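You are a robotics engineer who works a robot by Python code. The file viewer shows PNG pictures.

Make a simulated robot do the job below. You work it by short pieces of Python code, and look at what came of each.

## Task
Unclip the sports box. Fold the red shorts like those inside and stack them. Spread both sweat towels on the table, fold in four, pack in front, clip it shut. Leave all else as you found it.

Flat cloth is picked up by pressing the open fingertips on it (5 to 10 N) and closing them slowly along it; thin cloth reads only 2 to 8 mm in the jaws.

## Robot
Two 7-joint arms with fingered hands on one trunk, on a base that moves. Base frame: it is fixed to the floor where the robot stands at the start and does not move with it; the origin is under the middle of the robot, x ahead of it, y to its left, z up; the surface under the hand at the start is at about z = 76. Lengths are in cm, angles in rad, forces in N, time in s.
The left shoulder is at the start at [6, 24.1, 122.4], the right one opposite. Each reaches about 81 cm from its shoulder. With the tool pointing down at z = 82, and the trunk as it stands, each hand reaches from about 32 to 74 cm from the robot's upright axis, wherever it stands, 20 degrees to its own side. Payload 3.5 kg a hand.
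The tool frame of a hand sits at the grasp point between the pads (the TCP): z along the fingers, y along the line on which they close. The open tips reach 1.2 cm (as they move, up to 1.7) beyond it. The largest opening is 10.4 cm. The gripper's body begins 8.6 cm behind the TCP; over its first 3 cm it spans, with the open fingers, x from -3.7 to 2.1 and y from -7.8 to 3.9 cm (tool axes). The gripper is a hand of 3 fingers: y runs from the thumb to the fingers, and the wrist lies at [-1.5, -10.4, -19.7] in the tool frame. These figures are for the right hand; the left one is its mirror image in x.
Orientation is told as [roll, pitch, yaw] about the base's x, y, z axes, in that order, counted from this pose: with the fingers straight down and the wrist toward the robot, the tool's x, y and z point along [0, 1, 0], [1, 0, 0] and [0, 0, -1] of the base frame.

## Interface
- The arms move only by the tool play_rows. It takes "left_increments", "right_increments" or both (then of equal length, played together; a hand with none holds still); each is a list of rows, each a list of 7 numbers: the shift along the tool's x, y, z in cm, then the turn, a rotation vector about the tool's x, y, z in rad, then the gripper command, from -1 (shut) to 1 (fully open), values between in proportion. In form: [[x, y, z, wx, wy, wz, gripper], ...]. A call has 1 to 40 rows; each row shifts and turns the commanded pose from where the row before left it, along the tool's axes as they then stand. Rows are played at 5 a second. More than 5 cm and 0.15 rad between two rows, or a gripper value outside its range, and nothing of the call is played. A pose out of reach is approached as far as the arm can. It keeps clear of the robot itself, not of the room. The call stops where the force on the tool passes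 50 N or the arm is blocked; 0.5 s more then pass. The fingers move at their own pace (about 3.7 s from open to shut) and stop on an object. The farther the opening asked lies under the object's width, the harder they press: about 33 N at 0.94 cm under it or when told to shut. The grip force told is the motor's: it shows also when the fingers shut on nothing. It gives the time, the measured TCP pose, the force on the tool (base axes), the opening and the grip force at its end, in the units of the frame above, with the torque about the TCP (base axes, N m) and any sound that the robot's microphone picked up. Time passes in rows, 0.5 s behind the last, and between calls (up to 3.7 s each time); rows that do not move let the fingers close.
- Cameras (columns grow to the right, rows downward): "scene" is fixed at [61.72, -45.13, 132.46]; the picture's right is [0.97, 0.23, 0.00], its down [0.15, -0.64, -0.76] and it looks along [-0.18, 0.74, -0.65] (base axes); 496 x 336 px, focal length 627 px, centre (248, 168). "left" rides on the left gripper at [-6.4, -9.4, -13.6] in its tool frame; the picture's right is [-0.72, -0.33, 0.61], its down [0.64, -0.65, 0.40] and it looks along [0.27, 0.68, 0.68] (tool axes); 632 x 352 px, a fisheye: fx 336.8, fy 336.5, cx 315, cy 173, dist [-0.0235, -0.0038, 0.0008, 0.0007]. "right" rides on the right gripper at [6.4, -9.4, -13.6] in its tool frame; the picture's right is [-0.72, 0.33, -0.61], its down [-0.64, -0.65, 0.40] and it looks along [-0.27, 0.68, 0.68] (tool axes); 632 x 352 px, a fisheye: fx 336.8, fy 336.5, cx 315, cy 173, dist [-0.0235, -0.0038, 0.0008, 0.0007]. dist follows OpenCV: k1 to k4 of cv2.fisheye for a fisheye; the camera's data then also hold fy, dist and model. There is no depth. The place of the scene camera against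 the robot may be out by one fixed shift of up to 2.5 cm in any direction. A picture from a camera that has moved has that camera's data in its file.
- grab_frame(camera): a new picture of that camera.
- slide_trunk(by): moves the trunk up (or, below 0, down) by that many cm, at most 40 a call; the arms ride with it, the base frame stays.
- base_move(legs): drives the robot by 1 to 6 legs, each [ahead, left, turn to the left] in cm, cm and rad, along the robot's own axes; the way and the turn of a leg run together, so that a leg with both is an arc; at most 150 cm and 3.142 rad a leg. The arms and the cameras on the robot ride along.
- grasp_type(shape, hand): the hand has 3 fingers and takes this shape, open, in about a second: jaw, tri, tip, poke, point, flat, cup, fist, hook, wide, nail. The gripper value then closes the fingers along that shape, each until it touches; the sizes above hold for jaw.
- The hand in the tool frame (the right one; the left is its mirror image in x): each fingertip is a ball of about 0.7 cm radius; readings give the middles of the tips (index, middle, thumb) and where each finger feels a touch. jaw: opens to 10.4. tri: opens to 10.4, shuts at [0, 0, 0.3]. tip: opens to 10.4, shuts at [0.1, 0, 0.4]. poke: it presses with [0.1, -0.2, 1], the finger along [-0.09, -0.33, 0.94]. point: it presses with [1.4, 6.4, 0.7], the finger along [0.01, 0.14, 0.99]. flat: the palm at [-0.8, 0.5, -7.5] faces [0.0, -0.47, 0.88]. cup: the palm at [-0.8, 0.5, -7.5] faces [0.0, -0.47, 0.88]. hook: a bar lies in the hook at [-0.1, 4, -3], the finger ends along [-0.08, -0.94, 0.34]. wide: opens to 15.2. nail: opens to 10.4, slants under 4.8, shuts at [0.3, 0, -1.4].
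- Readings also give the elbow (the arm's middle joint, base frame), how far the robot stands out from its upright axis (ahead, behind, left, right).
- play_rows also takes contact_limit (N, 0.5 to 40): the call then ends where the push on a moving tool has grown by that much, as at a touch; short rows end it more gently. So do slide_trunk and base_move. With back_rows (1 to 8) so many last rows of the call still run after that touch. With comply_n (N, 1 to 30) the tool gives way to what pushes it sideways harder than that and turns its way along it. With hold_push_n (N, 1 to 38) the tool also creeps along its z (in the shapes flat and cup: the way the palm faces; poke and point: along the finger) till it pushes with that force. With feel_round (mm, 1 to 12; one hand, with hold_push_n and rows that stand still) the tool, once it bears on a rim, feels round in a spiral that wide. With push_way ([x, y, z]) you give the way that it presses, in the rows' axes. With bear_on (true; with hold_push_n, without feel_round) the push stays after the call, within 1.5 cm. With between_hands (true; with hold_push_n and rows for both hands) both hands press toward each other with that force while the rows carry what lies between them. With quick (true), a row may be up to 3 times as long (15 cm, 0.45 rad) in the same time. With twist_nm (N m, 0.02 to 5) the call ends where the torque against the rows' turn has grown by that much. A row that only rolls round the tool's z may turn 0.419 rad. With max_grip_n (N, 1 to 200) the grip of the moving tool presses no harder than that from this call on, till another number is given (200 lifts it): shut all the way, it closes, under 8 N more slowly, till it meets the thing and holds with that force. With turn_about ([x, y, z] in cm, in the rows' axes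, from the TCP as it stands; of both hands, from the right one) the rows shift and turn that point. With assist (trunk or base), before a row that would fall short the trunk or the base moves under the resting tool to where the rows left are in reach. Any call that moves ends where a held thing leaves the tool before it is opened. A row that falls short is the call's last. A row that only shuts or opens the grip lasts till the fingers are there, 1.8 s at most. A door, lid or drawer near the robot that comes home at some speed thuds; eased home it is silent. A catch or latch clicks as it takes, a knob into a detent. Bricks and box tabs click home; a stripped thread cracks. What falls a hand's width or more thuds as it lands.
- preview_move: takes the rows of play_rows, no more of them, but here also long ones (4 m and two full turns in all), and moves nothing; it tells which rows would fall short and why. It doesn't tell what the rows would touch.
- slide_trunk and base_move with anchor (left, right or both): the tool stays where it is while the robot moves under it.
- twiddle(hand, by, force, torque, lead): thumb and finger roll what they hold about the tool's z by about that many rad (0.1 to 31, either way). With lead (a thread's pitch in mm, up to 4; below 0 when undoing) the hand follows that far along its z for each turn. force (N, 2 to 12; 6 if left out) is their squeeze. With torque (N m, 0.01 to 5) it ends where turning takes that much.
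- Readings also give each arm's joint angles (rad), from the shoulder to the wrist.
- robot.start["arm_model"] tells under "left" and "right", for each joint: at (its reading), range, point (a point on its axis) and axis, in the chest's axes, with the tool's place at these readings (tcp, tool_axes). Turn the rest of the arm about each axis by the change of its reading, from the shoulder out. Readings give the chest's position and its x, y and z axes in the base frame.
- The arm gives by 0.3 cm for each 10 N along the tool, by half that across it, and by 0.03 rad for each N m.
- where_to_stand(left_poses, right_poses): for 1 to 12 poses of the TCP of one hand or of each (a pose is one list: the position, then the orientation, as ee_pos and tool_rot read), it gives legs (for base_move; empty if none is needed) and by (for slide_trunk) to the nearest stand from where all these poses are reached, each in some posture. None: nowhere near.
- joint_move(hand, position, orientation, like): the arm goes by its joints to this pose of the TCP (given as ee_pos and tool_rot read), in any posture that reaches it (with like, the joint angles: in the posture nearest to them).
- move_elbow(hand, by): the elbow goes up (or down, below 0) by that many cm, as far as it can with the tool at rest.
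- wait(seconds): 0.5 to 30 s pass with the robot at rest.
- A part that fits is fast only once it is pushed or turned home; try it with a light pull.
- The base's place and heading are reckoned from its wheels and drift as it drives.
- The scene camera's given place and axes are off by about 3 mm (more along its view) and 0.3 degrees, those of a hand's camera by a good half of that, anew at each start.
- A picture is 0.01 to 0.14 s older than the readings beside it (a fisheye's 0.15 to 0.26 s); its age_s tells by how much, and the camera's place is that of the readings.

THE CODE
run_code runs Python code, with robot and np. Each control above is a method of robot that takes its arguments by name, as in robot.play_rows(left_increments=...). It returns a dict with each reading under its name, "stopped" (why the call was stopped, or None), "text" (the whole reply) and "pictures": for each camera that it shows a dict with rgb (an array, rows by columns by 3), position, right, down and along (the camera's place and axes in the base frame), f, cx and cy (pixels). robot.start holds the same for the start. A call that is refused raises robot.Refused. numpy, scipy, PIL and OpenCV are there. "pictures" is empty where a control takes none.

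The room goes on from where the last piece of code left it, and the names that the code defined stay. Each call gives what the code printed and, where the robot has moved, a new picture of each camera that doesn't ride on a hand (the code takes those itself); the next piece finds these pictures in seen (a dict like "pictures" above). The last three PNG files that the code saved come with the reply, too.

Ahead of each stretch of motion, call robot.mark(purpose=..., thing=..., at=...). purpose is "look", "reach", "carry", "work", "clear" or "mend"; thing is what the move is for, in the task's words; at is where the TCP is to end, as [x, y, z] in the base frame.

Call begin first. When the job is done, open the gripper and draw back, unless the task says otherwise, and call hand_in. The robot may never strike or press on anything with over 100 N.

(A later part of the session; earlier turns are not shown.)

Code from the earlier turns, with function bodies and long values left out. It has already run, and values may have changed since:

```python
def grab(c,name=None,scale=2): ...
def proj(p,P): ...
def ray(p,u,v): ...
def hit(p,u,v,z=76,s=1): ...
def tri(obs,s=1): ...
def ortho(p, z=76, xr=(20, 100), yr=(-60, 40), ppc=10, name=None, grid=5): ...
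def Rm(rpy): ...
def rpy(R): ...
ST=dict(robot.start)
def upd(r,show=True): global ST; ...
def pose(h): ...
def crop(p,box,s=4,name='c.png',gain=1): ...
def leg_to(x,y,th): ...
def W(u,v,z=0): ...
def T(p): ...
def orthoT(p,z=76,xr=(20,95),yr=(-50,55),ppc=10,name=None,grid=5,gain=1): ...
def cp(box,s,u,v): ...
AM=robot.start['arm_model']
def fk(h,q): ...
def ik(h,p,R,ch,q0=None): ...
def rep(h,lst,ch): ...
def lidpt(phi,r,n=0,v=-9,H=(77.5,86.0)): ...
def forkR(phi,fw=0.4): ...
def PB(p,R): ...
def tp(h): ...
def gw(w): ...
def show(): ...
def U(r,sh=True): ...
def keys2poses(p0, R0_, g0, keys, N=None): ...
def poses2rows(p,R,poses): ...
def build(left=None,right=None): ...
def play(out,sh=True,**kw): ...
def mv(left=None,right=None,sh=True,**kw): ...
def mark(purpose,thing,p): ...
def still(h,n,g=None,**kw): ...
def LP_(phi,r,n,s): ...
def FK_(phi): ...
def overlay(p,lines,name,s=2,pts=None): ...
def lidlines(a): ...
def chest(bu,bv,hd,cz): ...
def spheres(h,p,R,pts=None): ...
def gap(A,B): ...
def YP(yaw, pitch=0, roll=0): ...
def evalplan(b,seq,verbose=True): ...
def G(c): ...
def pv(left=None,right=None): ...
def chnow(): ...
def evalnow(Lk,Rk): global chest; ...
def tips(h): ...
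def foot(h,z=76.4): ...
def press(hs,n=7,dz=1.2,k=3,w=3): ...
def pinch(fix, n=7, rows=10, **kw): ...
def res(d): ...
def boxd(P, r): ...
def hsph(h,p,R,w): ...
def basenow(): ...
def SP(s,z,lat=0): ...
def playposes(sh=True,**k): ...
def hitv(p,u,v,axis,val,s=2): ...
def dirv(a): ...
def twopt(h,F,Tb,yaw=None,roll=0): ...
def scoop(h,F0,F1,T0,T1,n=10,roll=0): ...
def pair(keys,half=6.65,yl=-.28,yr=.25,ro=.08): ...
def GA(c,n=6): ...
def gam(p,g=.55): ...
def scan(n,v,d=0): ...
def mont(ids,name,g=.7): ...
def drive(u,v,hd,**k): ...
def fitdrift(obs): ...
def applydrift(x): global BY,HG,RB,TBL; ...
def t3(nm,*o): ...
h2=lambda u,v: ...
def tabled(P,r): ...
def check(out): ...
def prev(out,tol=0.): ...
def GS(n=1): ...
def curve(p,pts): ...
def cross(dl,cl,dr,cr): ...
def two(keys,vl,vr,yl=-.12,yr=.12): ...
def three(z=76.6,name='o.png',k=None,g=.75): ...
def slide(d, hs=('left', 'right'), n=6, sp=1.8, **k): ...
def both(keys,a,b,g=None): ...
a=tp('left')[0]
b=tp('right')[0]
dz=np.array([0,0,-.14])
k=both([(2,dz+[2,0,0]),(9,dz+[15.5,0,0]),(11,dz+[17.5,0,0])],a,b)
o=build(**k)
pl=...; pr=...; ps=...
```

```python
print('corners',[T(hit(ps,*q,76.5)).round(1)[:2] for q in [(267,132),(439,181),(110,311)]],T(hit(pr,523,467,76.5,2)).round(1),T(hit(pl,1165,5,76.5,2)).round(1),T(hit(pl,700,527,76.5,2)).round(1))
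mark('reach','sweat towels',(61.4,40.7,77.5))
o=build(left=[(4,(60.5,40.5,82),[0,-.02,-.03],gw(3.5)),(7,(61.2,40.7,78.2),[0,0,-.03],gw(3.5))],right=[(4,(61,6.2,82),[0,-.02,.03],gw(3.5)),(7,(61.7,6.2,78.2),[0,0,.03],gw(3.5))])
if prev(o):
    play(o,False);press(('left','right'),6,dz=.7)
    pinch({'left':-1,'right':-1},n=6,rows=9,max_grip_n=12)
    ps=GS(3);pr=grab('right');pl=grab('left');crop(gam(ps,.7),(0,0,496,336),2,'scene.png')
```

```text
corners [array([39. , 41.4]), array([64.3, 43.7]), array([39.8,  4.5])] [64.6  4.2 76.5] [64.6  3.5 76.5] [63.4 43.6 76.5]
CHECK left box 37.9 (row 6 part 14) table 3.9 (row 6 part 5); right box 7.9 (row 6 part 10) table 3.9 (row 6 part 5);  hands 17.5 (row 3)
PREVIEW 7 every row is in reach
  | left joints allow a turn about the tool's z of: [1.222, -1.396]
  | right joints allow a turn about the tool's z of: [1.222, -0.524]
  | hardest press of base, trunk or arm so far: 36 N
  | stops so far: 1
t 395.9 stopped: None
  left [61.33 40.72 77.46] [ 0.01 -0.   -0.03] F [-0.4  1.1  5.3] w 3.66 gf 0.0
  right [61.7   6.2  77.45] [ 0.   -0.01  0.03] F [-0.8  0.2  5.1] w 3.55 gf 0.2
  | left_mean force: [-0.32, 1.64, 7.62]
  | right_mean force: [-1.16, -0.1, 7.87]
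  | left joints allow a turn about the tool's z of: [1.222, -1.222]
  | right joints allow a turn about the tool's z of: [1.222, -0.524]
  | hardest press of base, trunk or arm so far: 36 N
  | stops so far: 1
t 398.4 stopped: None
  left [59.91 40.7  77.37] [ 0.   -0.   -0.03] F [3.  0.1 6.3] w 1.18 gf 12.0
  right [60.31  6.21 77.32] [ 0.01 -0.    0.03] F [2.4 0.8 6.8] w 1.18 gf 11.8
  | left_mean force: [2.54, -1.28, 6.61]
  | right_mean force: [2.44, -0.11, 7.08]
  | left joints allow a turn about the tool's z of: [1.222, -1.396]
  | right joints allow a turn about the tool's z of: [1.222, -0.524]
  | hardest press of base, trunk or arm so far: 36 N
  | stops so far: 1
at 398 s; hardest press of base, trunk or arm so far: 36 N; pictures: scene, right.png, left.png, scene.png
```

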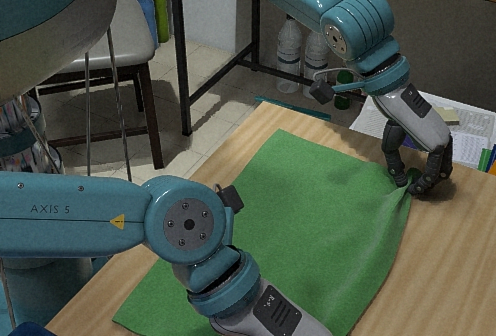

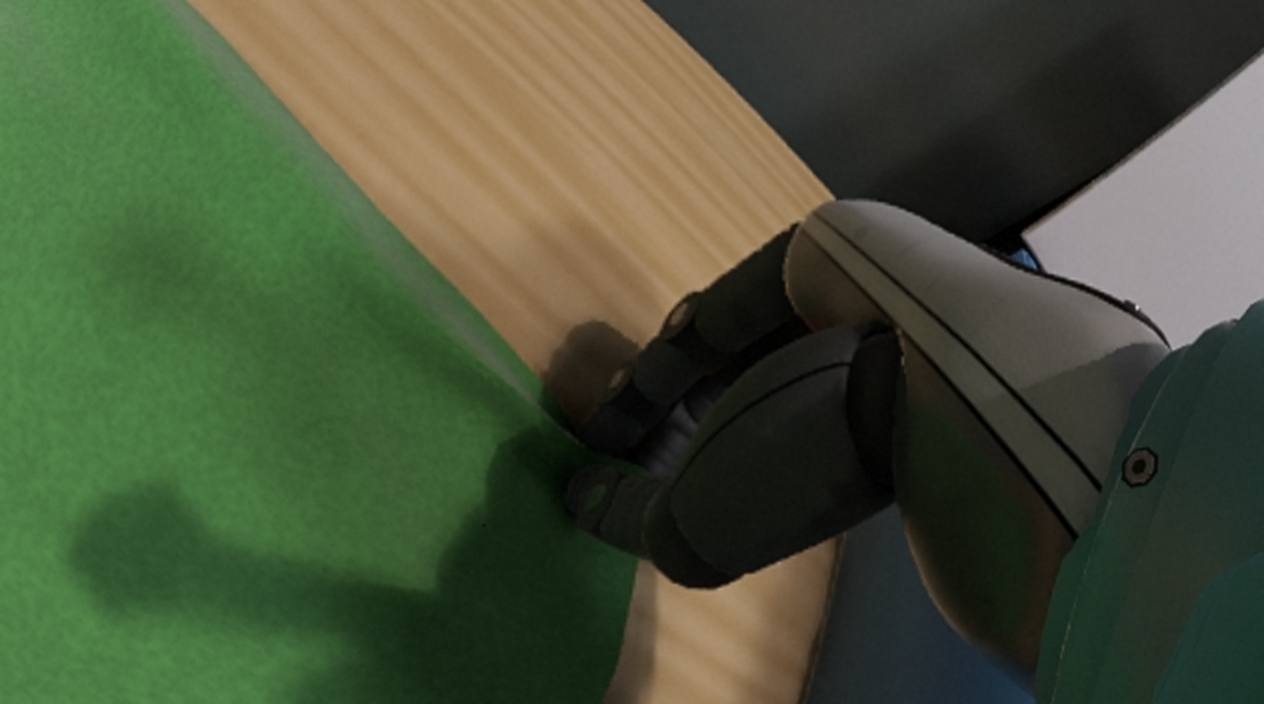

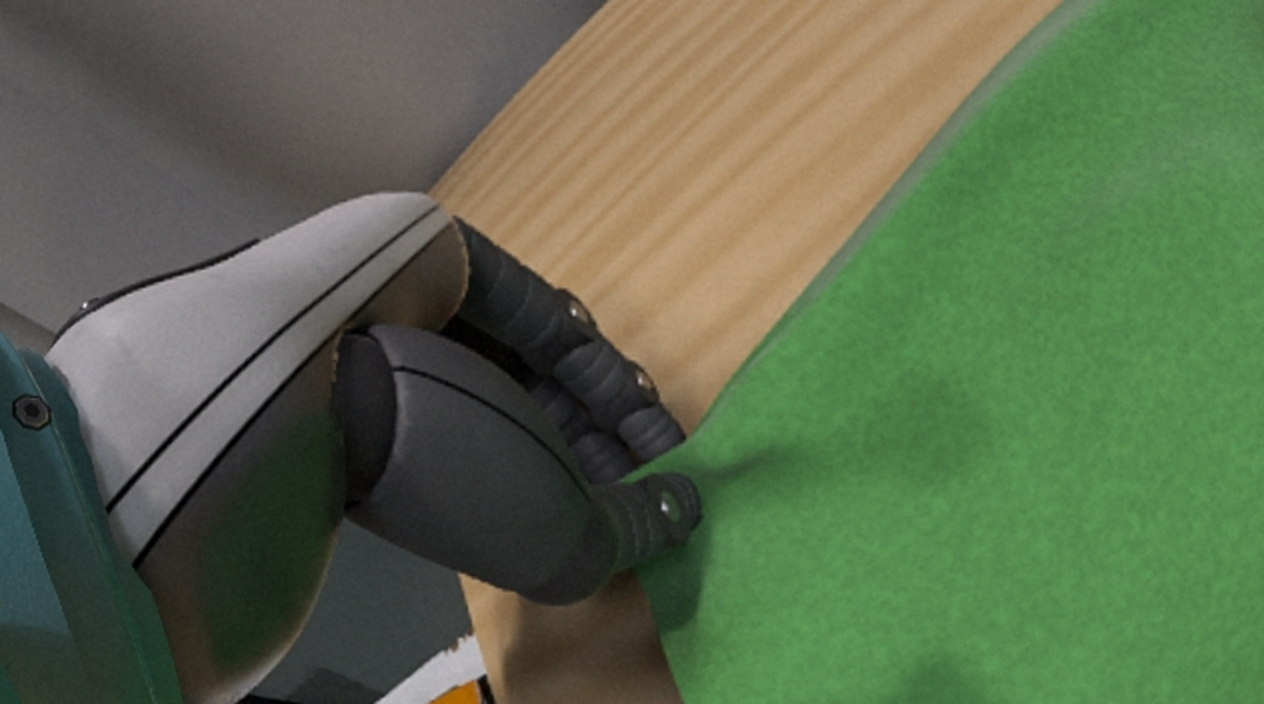

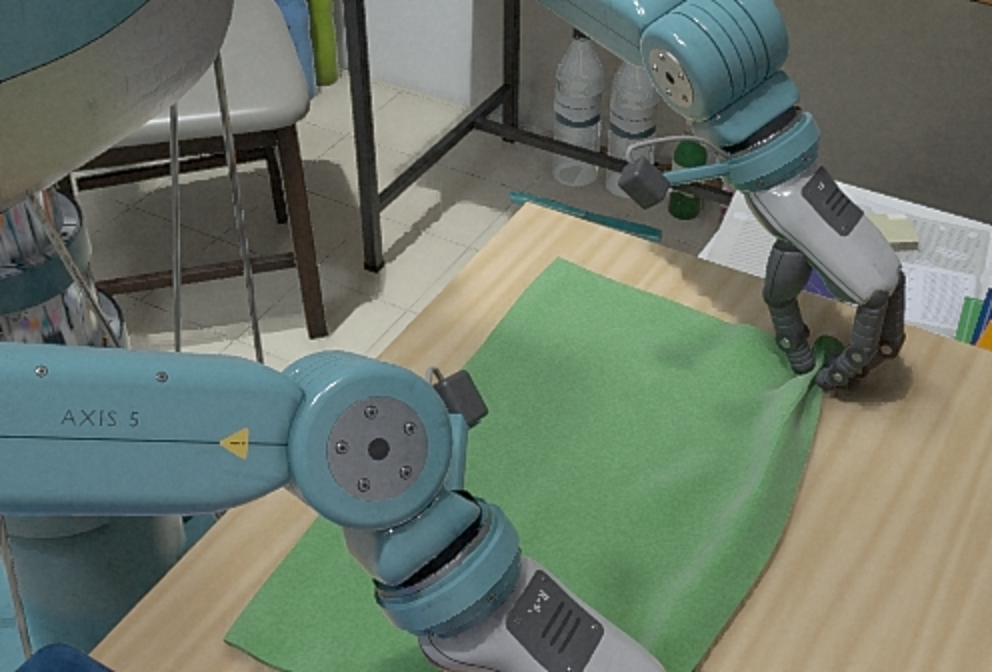

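```python
NL=T(hit(ps,558,257,76.5,2));NR=T(hit(ps,225,640,76.5,2));print(NL,NR)
mark('work','sweat towels',(43.5,40.9,78.6))
o=build(left=[(3,(59.3,40.8,80),[0,0,-.03],-1),(6,(56.3,40.9,83.6),[0,-.1,-.03],-1),(9,(52,41,85),[0,-.3,-.03],-1)],right=[(3,(59.6,6.2,80),[0,0,.03],-1),(6,(56.4,6.1,83.6),[0,-.1,.03],-1),(9,(51.8,6.1,85),[0,-.3,.03],-1)])
if prev(o):
    play(o,max_grip_n=15)
    ps=GS(3);pr=grab('right');pl=grab('left');crop(gam(ps,.7),(0,0,496,336),2,'scene.png')
```

```text
[40.0326617  43.06721724 76.5       ] [40.7475496   3.77250234 76.5       ]
CHECK left box 37.8 (row 0 part 14) table 3.8 (row 0 part 5); right box 7.8 (row 0 part 10) table 3.8 (row 0 part 5);  hands 17.7 (row 0)
PREVIEW 9 every row is in reach
t 400.8 stopped: None
  left [51.86 41.1  84.63] [-0.   -0.29 -0.03] F [-0.5 -0.7  0.6] w 0.96 gf 15.1
  right [51.68  6.07 84.63] [-0.   -0.29  0.03] F [ 1.   1.  -0.6] w 0.63 gf 14.9
  | left joints allow a turn about the tool's z of: [4.712, -1.047]
  | right joints allow a turn about the tool's z of: [1.92, -1.396]
  | hardest press of base, trunk or arm so far: 36 N
  | stops so far: 1
at 401 s; hardest press of base, trunk or arm so far: 36 N; pictures: scene, right.png, left.png, scene.png
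```

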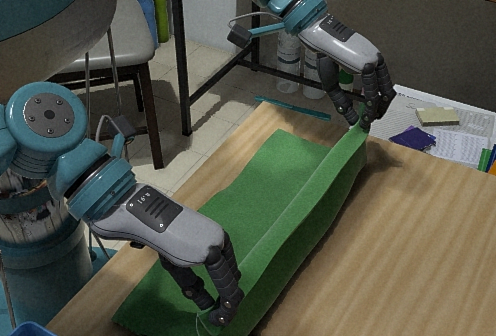

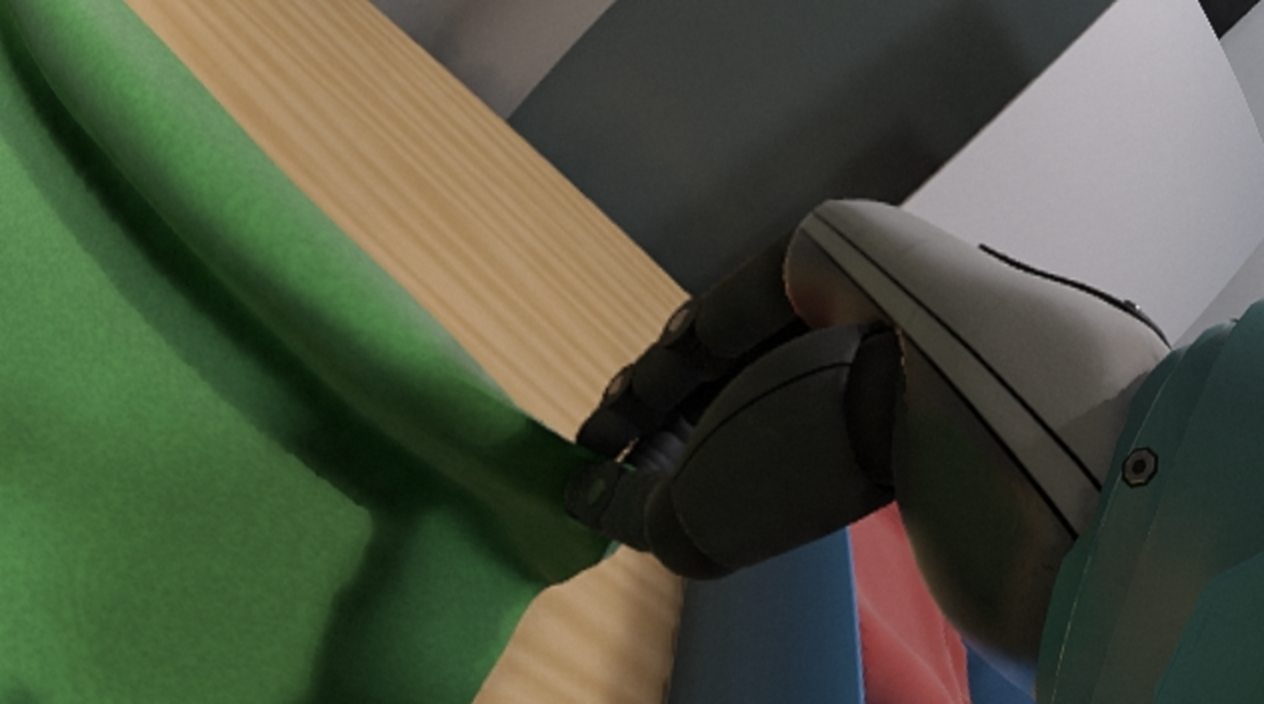

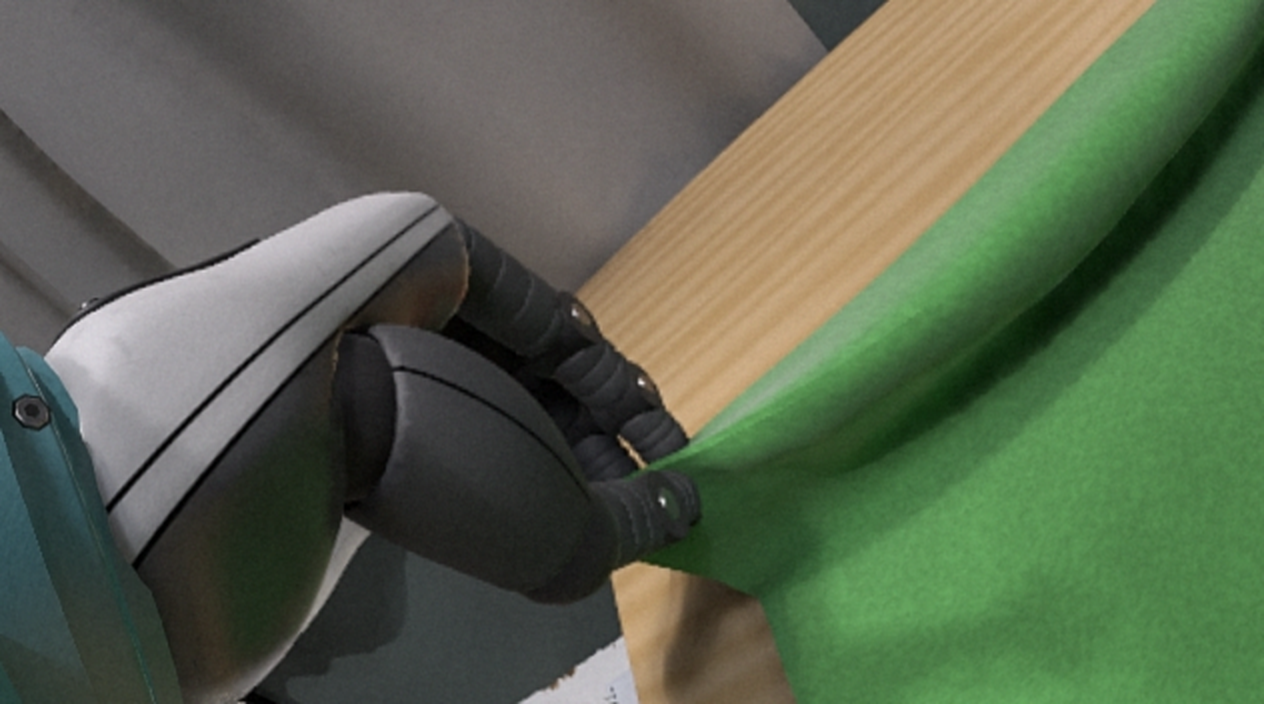

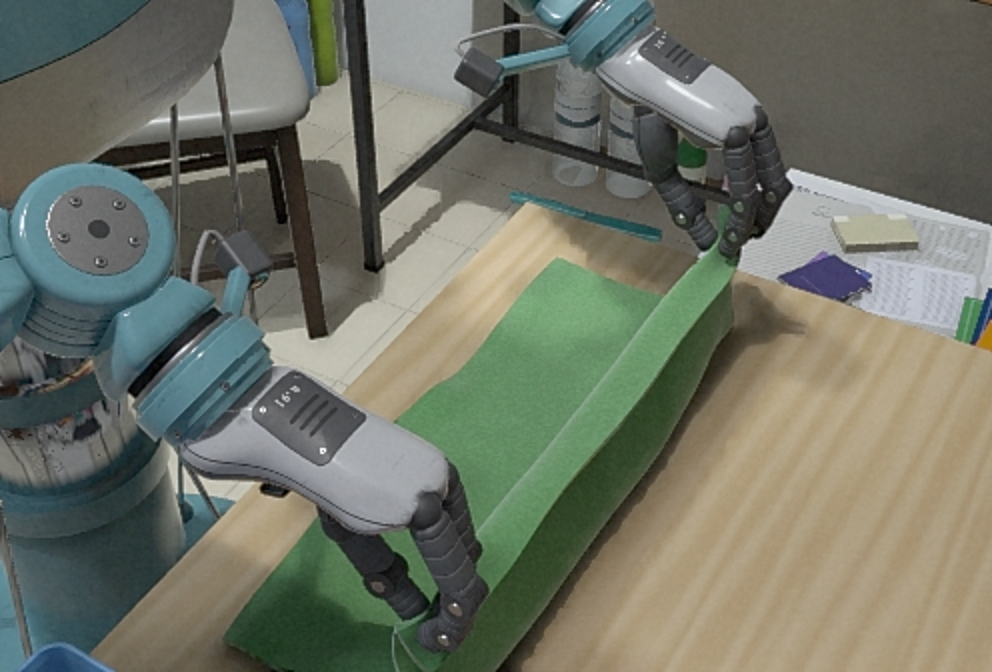

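```python
def two2(keys,vl,vr,yl=-.03,yr=.03,dl=0,dr=0):
    return dict(left=[(t,(u+dl,vl,z),[0,p,yl],g) for t,u,z,p,g in keys],right=[(t,(u+dr,vr,z),[0,p,yr],g) for t,u,z,p,g in keys])
o=build(**two2([(3,47.3,83.4,-.55,-1),(6,44.3,80.3,-.75,-1),(8,43.6,78.9,-.8,-1),(12,43.4,79.6,-.8,gw(3)),(15,42,83,-.65,gw(3.5)),(19,42,90,-.3,gw(3.5))],41,6.1,dl=-.3,dr=.3))
if prev(o):
    play(o,max_grip_n=200)
    ps=GS(3);pr=grab('right');pl=grab('left');crop(gam(ps,.7),(0,0,496,336),2,'scene.png')
```

```text
CHECK left box 38.4 (row 1 part 14) table 2.1 (row 9 part 5); right box 7.3 (row 7 part 9) table 2.1 (row 9 part 5);  hands 18.4 (row 18)
PREVIEW 19 every row is in reach
t 405.9 stopped: None
  left [41.69 40.96 89.97] [ 0.   -0.3  -0.03] F [-0.1 -0.5 -0.4] w 3.4 gf 0.0
  right [42.21  6.14 89.99] [-0.   -0.3   0.03] F [ 1.1  0.  -0.2] w 3.33 gf 0.0
  | left joints allow a turn about the tool's z of: [5.411, -0.873]
  | right joints allow a turn about the tool's z of: [1.222, -5.411]
  | hardest press of base, trunk or arm so far: 36 N
  | stops so far: 1
at 406 s; hardest press of base, trunk or arm so far: 36 N; pictures: scene, right.png, left.png, scene.png
```

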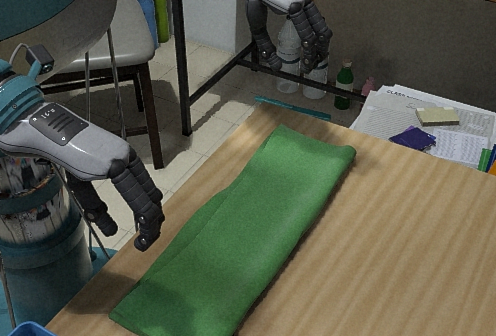

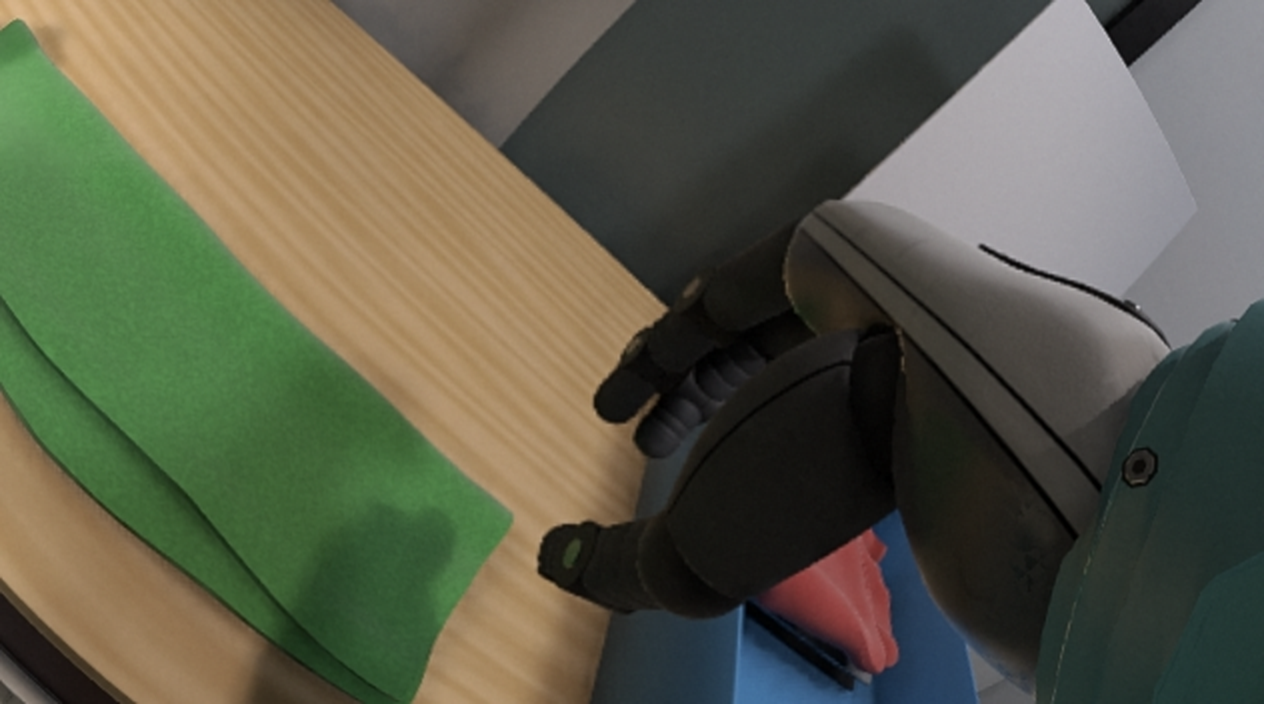

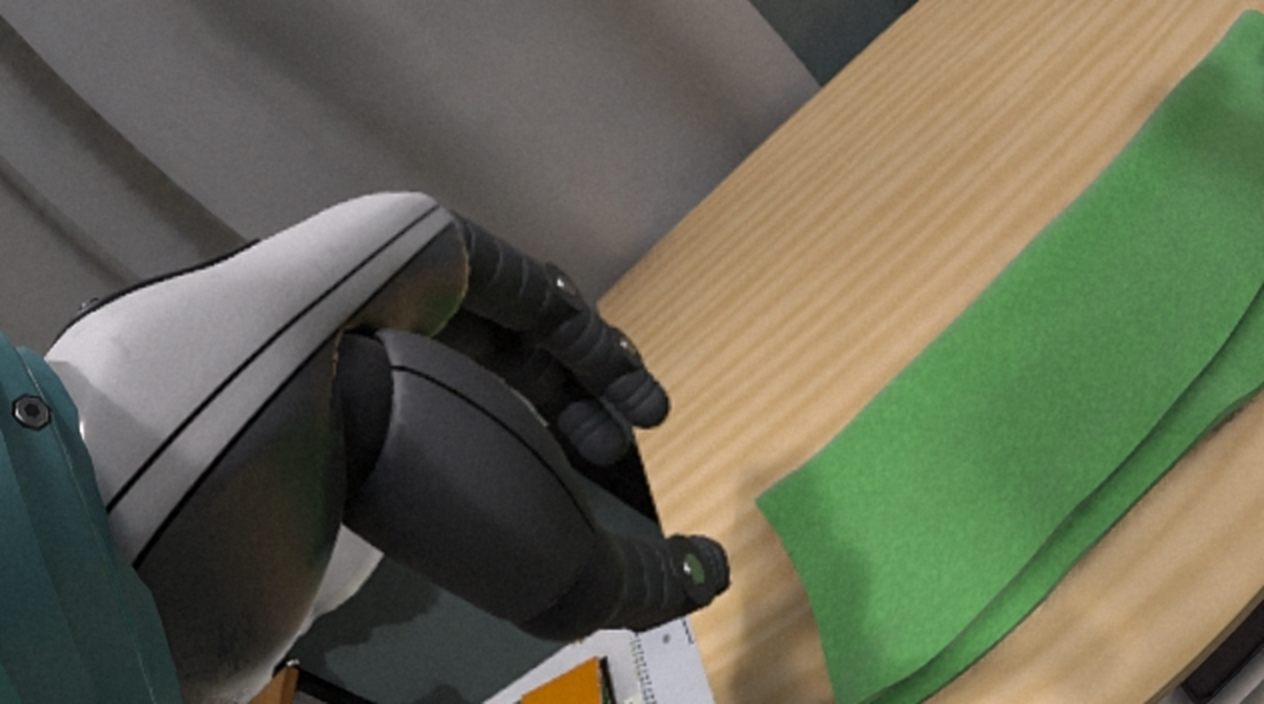

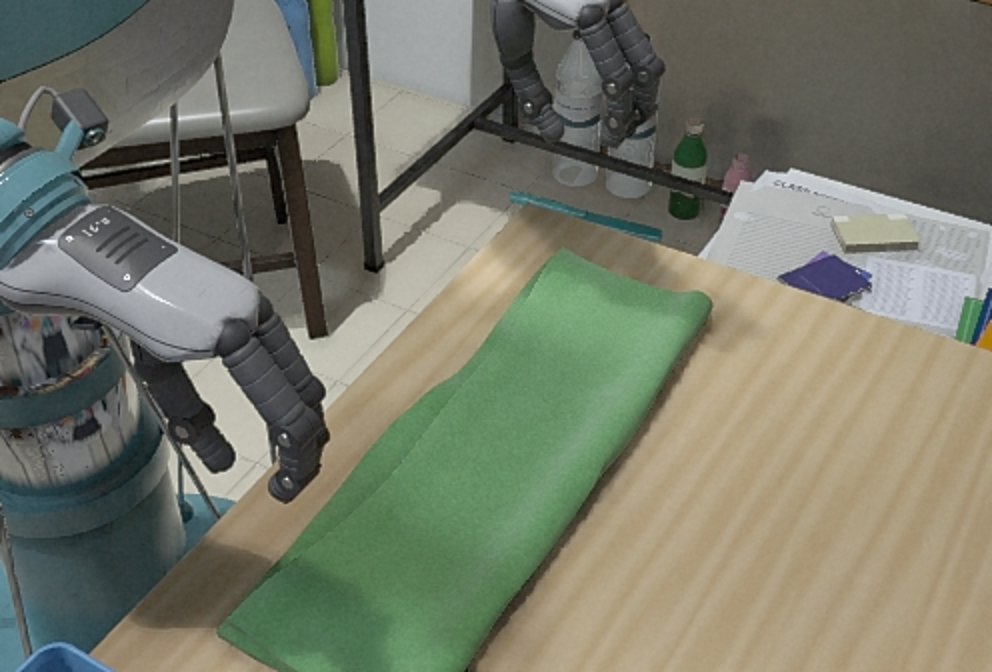

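```python
three(77,k=dict(xr=(32,60),yr=(-2,50),ppc=14))
t3('far left',(pl,*h2(757,500)),(pr,*h2(20,18)),(ps,*h2(708,297)))
t3('far right',(pl,*h2(1250,10)),(pr,*h2(513,518)))
print([T(hit(ps,*q,77,2)).round(1) for q in [(562,248),(218,630)]],T(hit(pr,410,700,77,2)).round(1))
def ev1(h,poses):
    q=None;c=chnow()
    for p,r in poses:
        q,e,pts=ik(h,p,Rm(r),c,q);print(p,r,'err %.2f'%e,'d %.0f'%np.linalg.norm(pts[5]-pts[1]),'el',pts[3].round(0),q.round(1))
ev1('left',[((45,41,84),[0,0,-.8]),((45.5,40,77.6),[0,0,-1.57]),((45.5,23,92),[0,-.3,-1.57]),((45.5,8,79.5),[0,.5,-1.57]),((45.5,8,79.5),[0,.8,-1.57])])
print(AM['left']['range'])
```

```text
far left [51.7 43.4 77.3] [0.36, 0.35, 0.17]
far right [50.2  3.5 78.4] [0.18, 0.18]
[array([40.1, 43.6, 77. ]), array([40.3,  3.8, 77. ])] [40.2  4.  77. ]
(45, 41, 84) [0, 0, -0.8] err 0.00 d 37 el [ 15.  64. 101.] [ 0.3  0.7 -0.5  2.   0.8 -1.1 -0.2]
(45.5, 40, 77.6) [0, 0, -1.57] err 0.00 d 48 el [ 21.  60. 101.] [ 0.5  0.5 -0.6  1.4  1.2 -1.3 -1.3]
(45.5, 23, 92) [0, -0.3, -1.57] err 0.00 d 43 el [ 24.  54. 100.] [ 0.6  0.3 -0.6  1.7  1.3 -1.3 -0.9]
(45.5, 8, 79.5) [0, 0.5, -1.57] err 2.02 d 57 el [ 31.  32. 111.] [ 1.1 -0.4 -1.6  0.7  1.2 -1.1 -0.5]
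(45.5, 8, 79.5) [0, 0.8, -1.57] err 6.66 d 56 el [ 31.  32. 111.] [ 1.1 -0.4 -1.6  0.8  1.  -1.4 -0.4]
[[-1.15192, 2.96706], [-0.40143, 2.56563], [-2.56563, 2.56563], [0.03491, 2.51327], [-2.86234, 2.86234], [-2.00713, 2.00713], [-3.00197, 3.00197]]
at 406 s; hardest press of base, trunk or arm so far: 36 N; pictures: o.png
```

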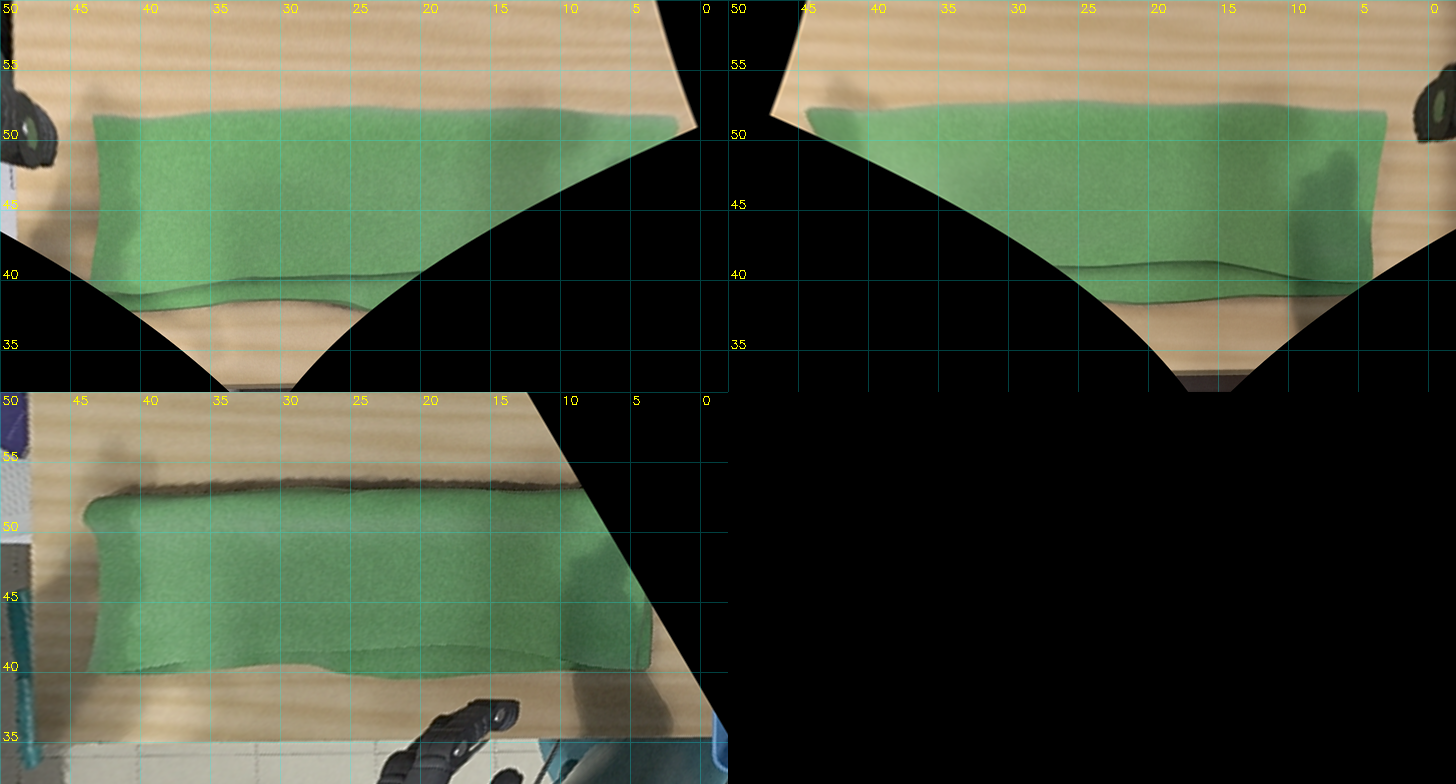

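```python
mark('reach','sweat towels',(44.8,39.8,78))
drive(3.1,10,0)
o=build(left=[(5,(43.5,37,86.5),[0,-.1,-.8],gw(4.5)),(10,(44.8,39.7,82),[0,0,-1.5],gw(4.5)),(13,(44.8,39.75,78.7),[0,0,-1.57],gw(4.5))],right=[(10,(42,-13,96),[0,-.2,.2],gw(4))])
if prev(o):
    play(o)
    ps=GS(3);pr=grab('right');pl=grab('left');crop(gam(ps,.7),(0,0,496,336),2,'scene.png');print(tips('left').round(1))
```

```text
t 407.4 stopped: None
  left [41.61 29.05 89.95] [ 0.   -0.3  -0.03] F [ 0.2 -1.1 -0.5] w 3.4 gf 0.1
  right [42.16 -5.79 89.96] [-0.   -0.3   0.03] F [ 1.4  0.1 -0.3] w 3.33 gf 0.1
  | hardest press of base, trunk or arm so far: 36 N
  | stops so far: 1
base [ 3.51 10.27  0.  ]
CHECK left box 33.9 (row 0 part 14) table 4.4 (row 15 part 5); right box 2.4 (row 0 part 2) table 14.9 (row 0 part 5);  hands 22.5 (row 0)
PREVIEW 16 every row is in reach
t 411.2 stopped: None
  left [44.81 39.72 78.68] [-0.   -0.   -1.57] F [ 0.  -0.8  0.1] w 4.25 gf 0.0
  right [ 42.19 -13.02  95.94] [ 0.  -0.2  0.2] F [ 0.5  0.7 -0.7] w 3.77 gf 0.0
  | left joints allow a turn about the tool's z of: [2.094, -5.236]
  | right joints allow a turn about the tool's z of: [0.0, -4.363]
  | hardest press of base, trunk or arm so far: 36 N
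  | stops so far: 1
[[44.2 36.8 78.3]
 [45.9 36.7 78.3]
 [44.8 42.8 78.3]]
at 411 s; hardest press of base, trunk or arm so far: 36 N; pictures: scene, right.png, left.png, scene.png
```

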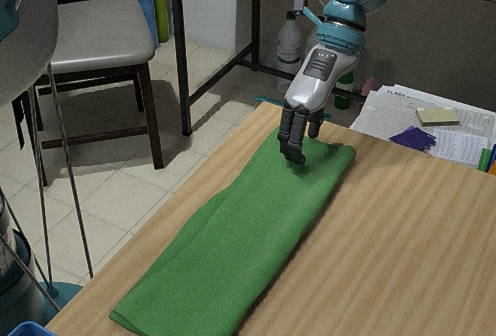

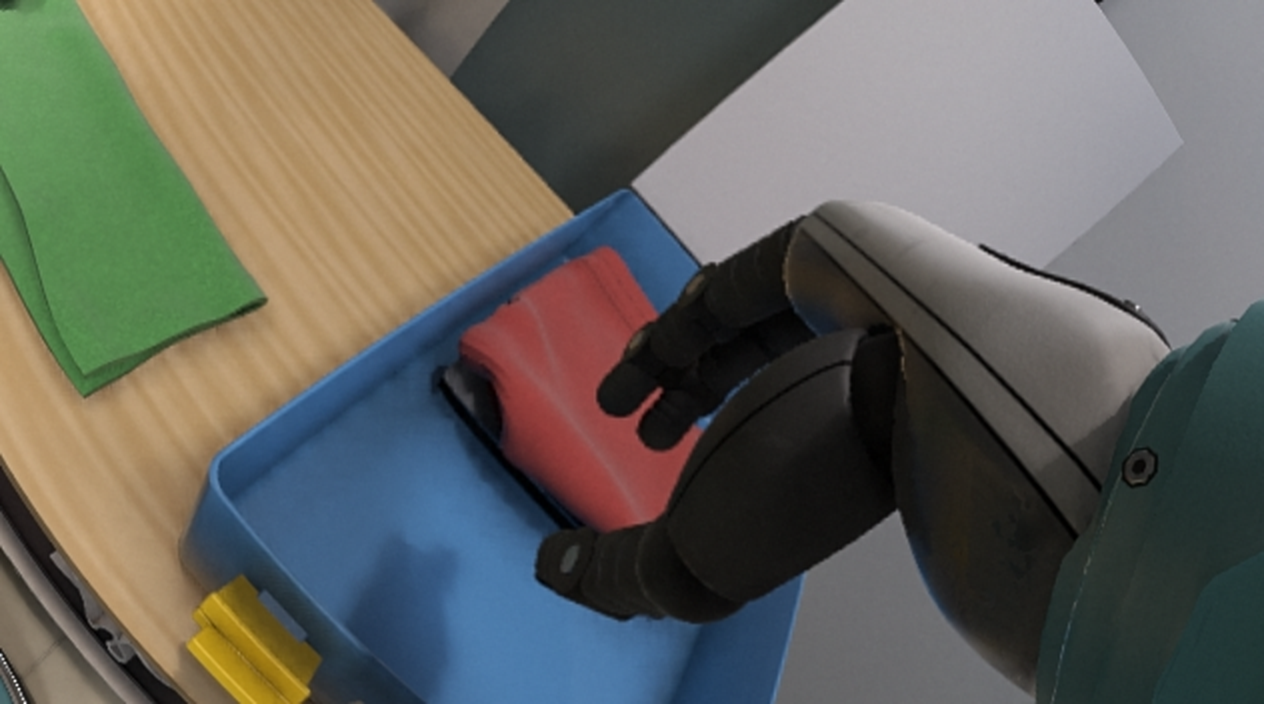

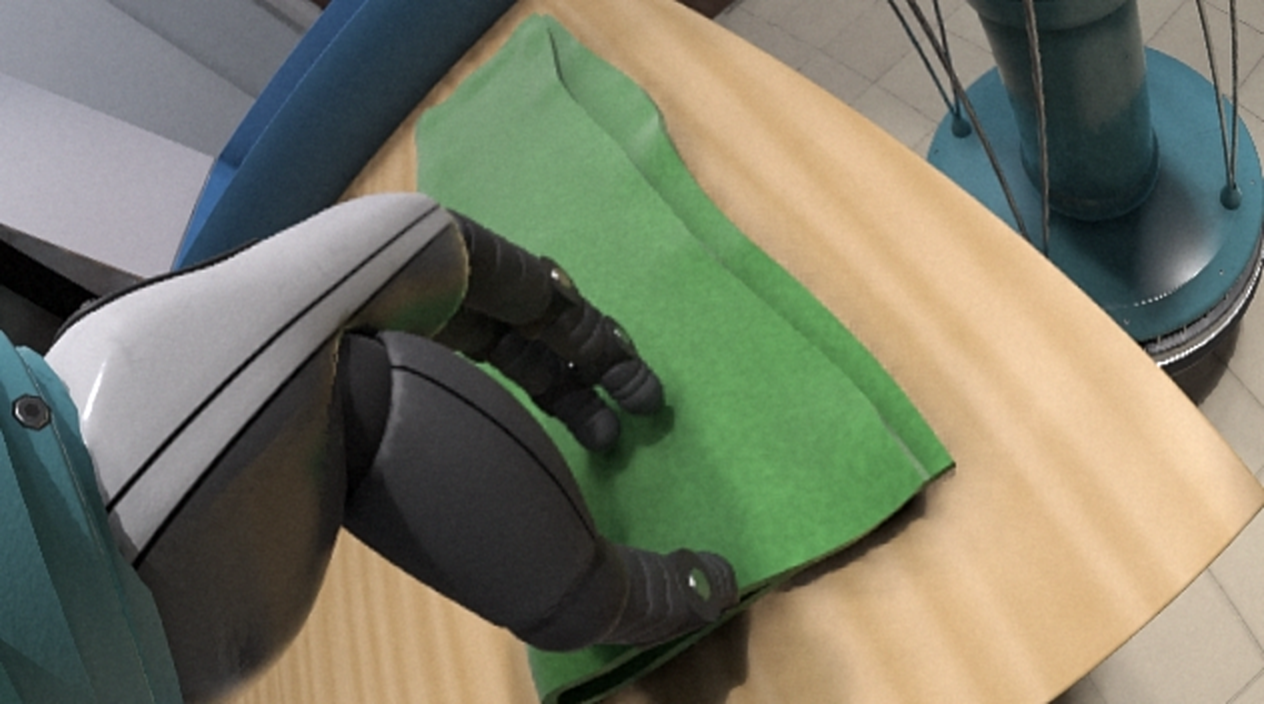

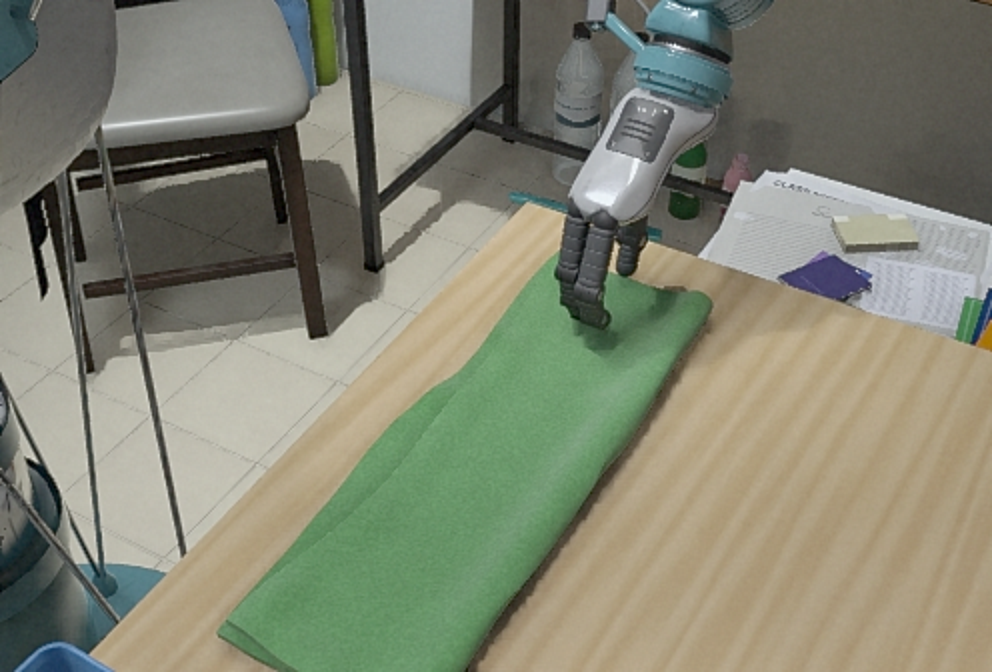

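```python
e1=T(hit(pl,760,585,77.1,2));e2=T(hit(pl,750,603,76.5,2));print(e1.round(1),e2.round(1),T(hit(pl,953,465,76.5,2)).round(1),[T(hit(pr,*q,76.7,2)).round(1) for q in [(85,395),(170,340),(267,300)]])
ve=min(e1[1],e2[1]);vt=ve-.75-2.95;print(vt)
mark('work','sweat towels',(44.8,vt,77.8))
mv(left=[(2,(44.8,vt,78.2),None,gw(4.5))],sh=False);press(('left',),6,dz=.5,k=2,w=2)
pinch({'left':0},n=6,rows=10,max_grip_n=15)
ps=GS(3);pl=grab('left');crop(gam(ps,.7),(230,90,430,230),5,'scene.png')
```

```text
[44.1 43.2 77.1] [44.8 43.2 76.5] [38.5 43.4 76.5] [array([39.6,  3.8, 76.7]), array([45.5,  3.9, 76.7]), array([52.4,  3.2, 76.7])]
39.4834063658314
  | left joints allow a turn about the tool's z of: [2.094, -5.236]
  | hardest press of base, trunk or arm so far: 36 N
  | stops so far: 1
t 413.2 stopped: None
  left [44.81 39.45 77.68] [-0.   -0.   -1.57] F [-1.2  0.5  7.1] w 4.4 gf 0.0
  right [ 42.1  -13.06  95.94] [ 0.  -0.2  0.2] F [ 0.9  0.7 -0.6] w 3.77 gf 0.0
  | left_mean force: [-1.2, 0.61, 7.44]
  | right_mean force: [0.94, 0.41, -0.66]
  | left joints allow a turn about the tool's z of: [2.094, -5.236]
  | hardest press of base, trunk or arm so far: 36 N
  | stops so far: 1
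t 416.1 stopped: None
  left [44.85 39.36 77.59] [ 0.   -0.   -1.57] F [ 0.3 -0.6  6. ] w 1.7 gf 14.6
  right [ 42.12 -13.06  95.95] [ 0.  -0.2  0.2] F [ 1.2  0.5 -0.4] w 3.77 gf 0.2
  | left_mean force: [-0.14, -1.29, 5.39]
  | right_mean force: [1.09, 0.35, -0.58]
  | left joints allow a turn about the tool's z of: [2.094, -5.236]
  | hardest press of base, trunk or arm so far: 36 N
  | stops so far: 1
at 416 s; hardest press of base, trunk or arm so far: 36 N; pictures: scene, left.png, scene.png
```

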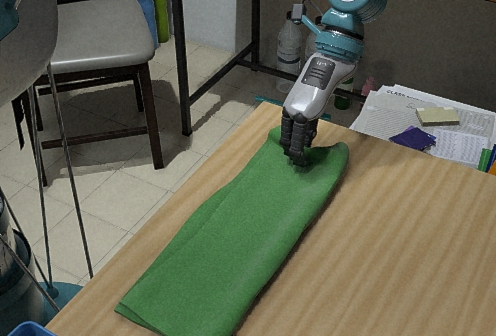

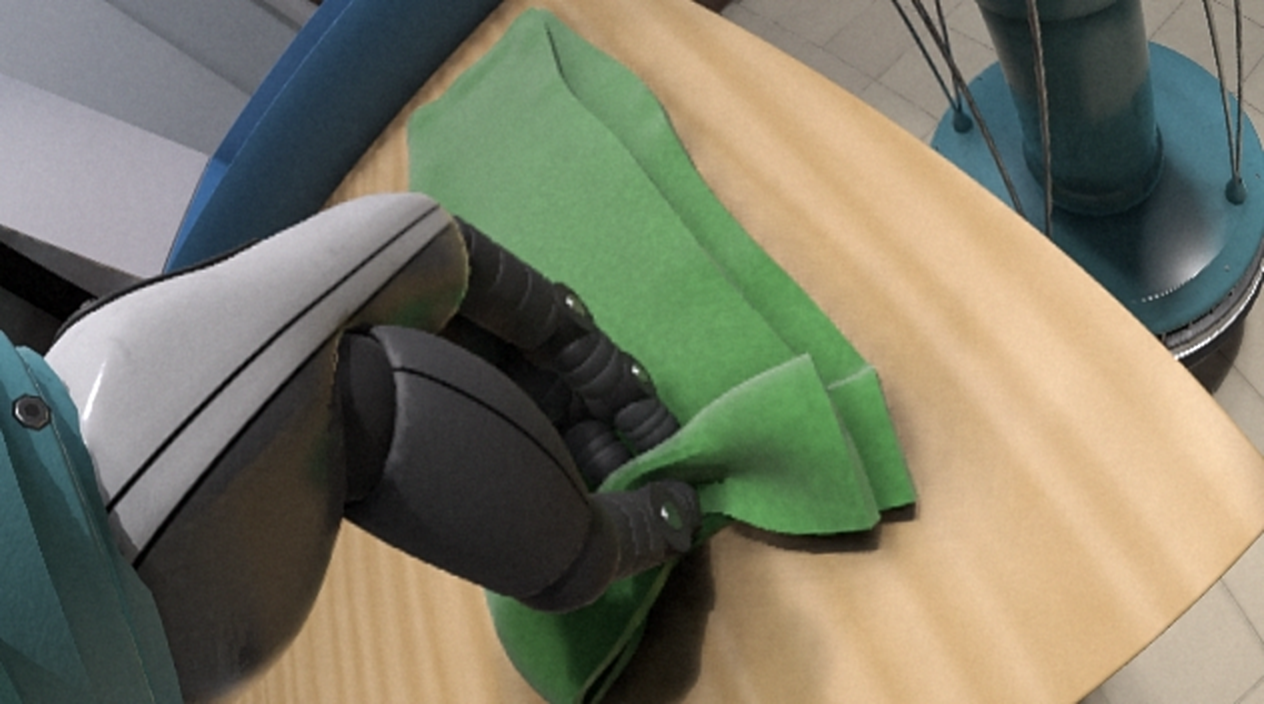

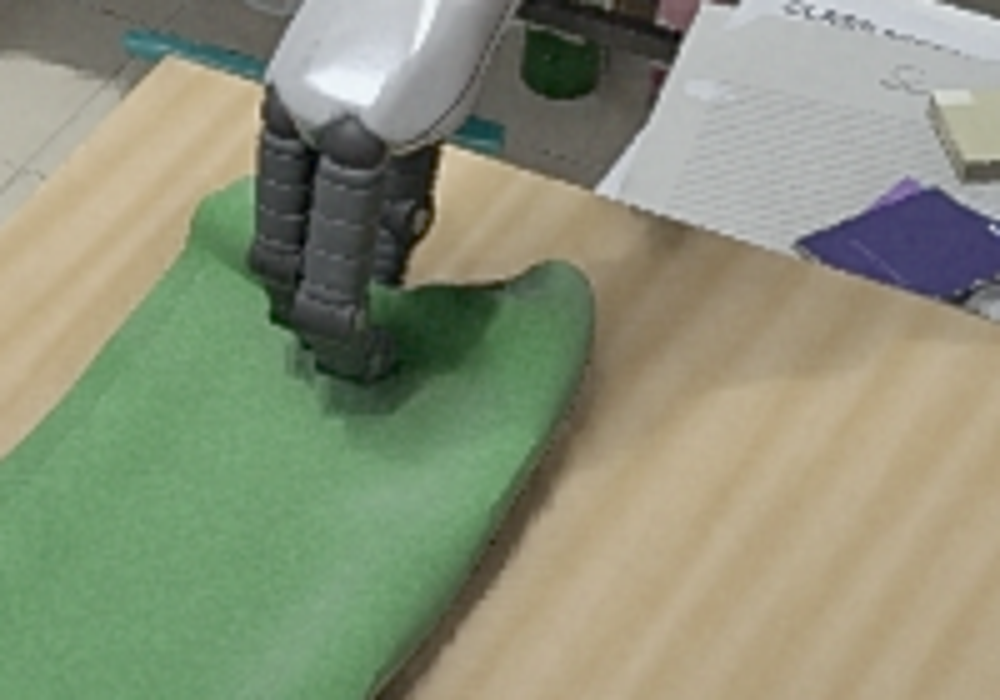

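```python
mark('work','sweat towels',(45,10.2,79.8))
Y=-1.57
o=build(left=[(3,(44.9,38,81.7),[0,-.05,Y],-1),(6,(45,33,87.3),[0,0,Y],-1),(9,(45.1,25,89.7),[0,.2,Y],-1),(12,(45.2,17.5,87.5),[0,.45,Y],-1),(15,(45.3,12.5,83),[0,.65,Y],-1)])
if prev(o):
    play(o)
    ps=GS(3);pr=grab('right');pl=grab('left');crop(gam(ps,.7),(0,0,496,336),2,'scene.png')
```

```text
CHECK left box 8.8 (row 14 part 9) table 4.4 (row 0 part 5);  hands 15.0 (row 14)
PREVIEW 15 every row is in reach
t 419.6 stopped: None
  left [45.17 12.71 82.57] [-0.    0.66 -1.57] F [-0.5  1.1 -0.2] w 1.18 gf 14.4
  right [ 42.15 -13.02  95.95] [ 0.  -0.2  0.2] F [ 0.7  0.7 -0.4] w 3.77 gf 0.1
  | left joints allow a turn about the tool's z of: [0.698, -1.92]
  | hardest press of base, trunk or arm so far: 36 N
  | stops so far: 1
at 420 s; hardest press of base, trunk or arm so far: 36 N; pictures: scene, right.png, left.png, scene.png
```

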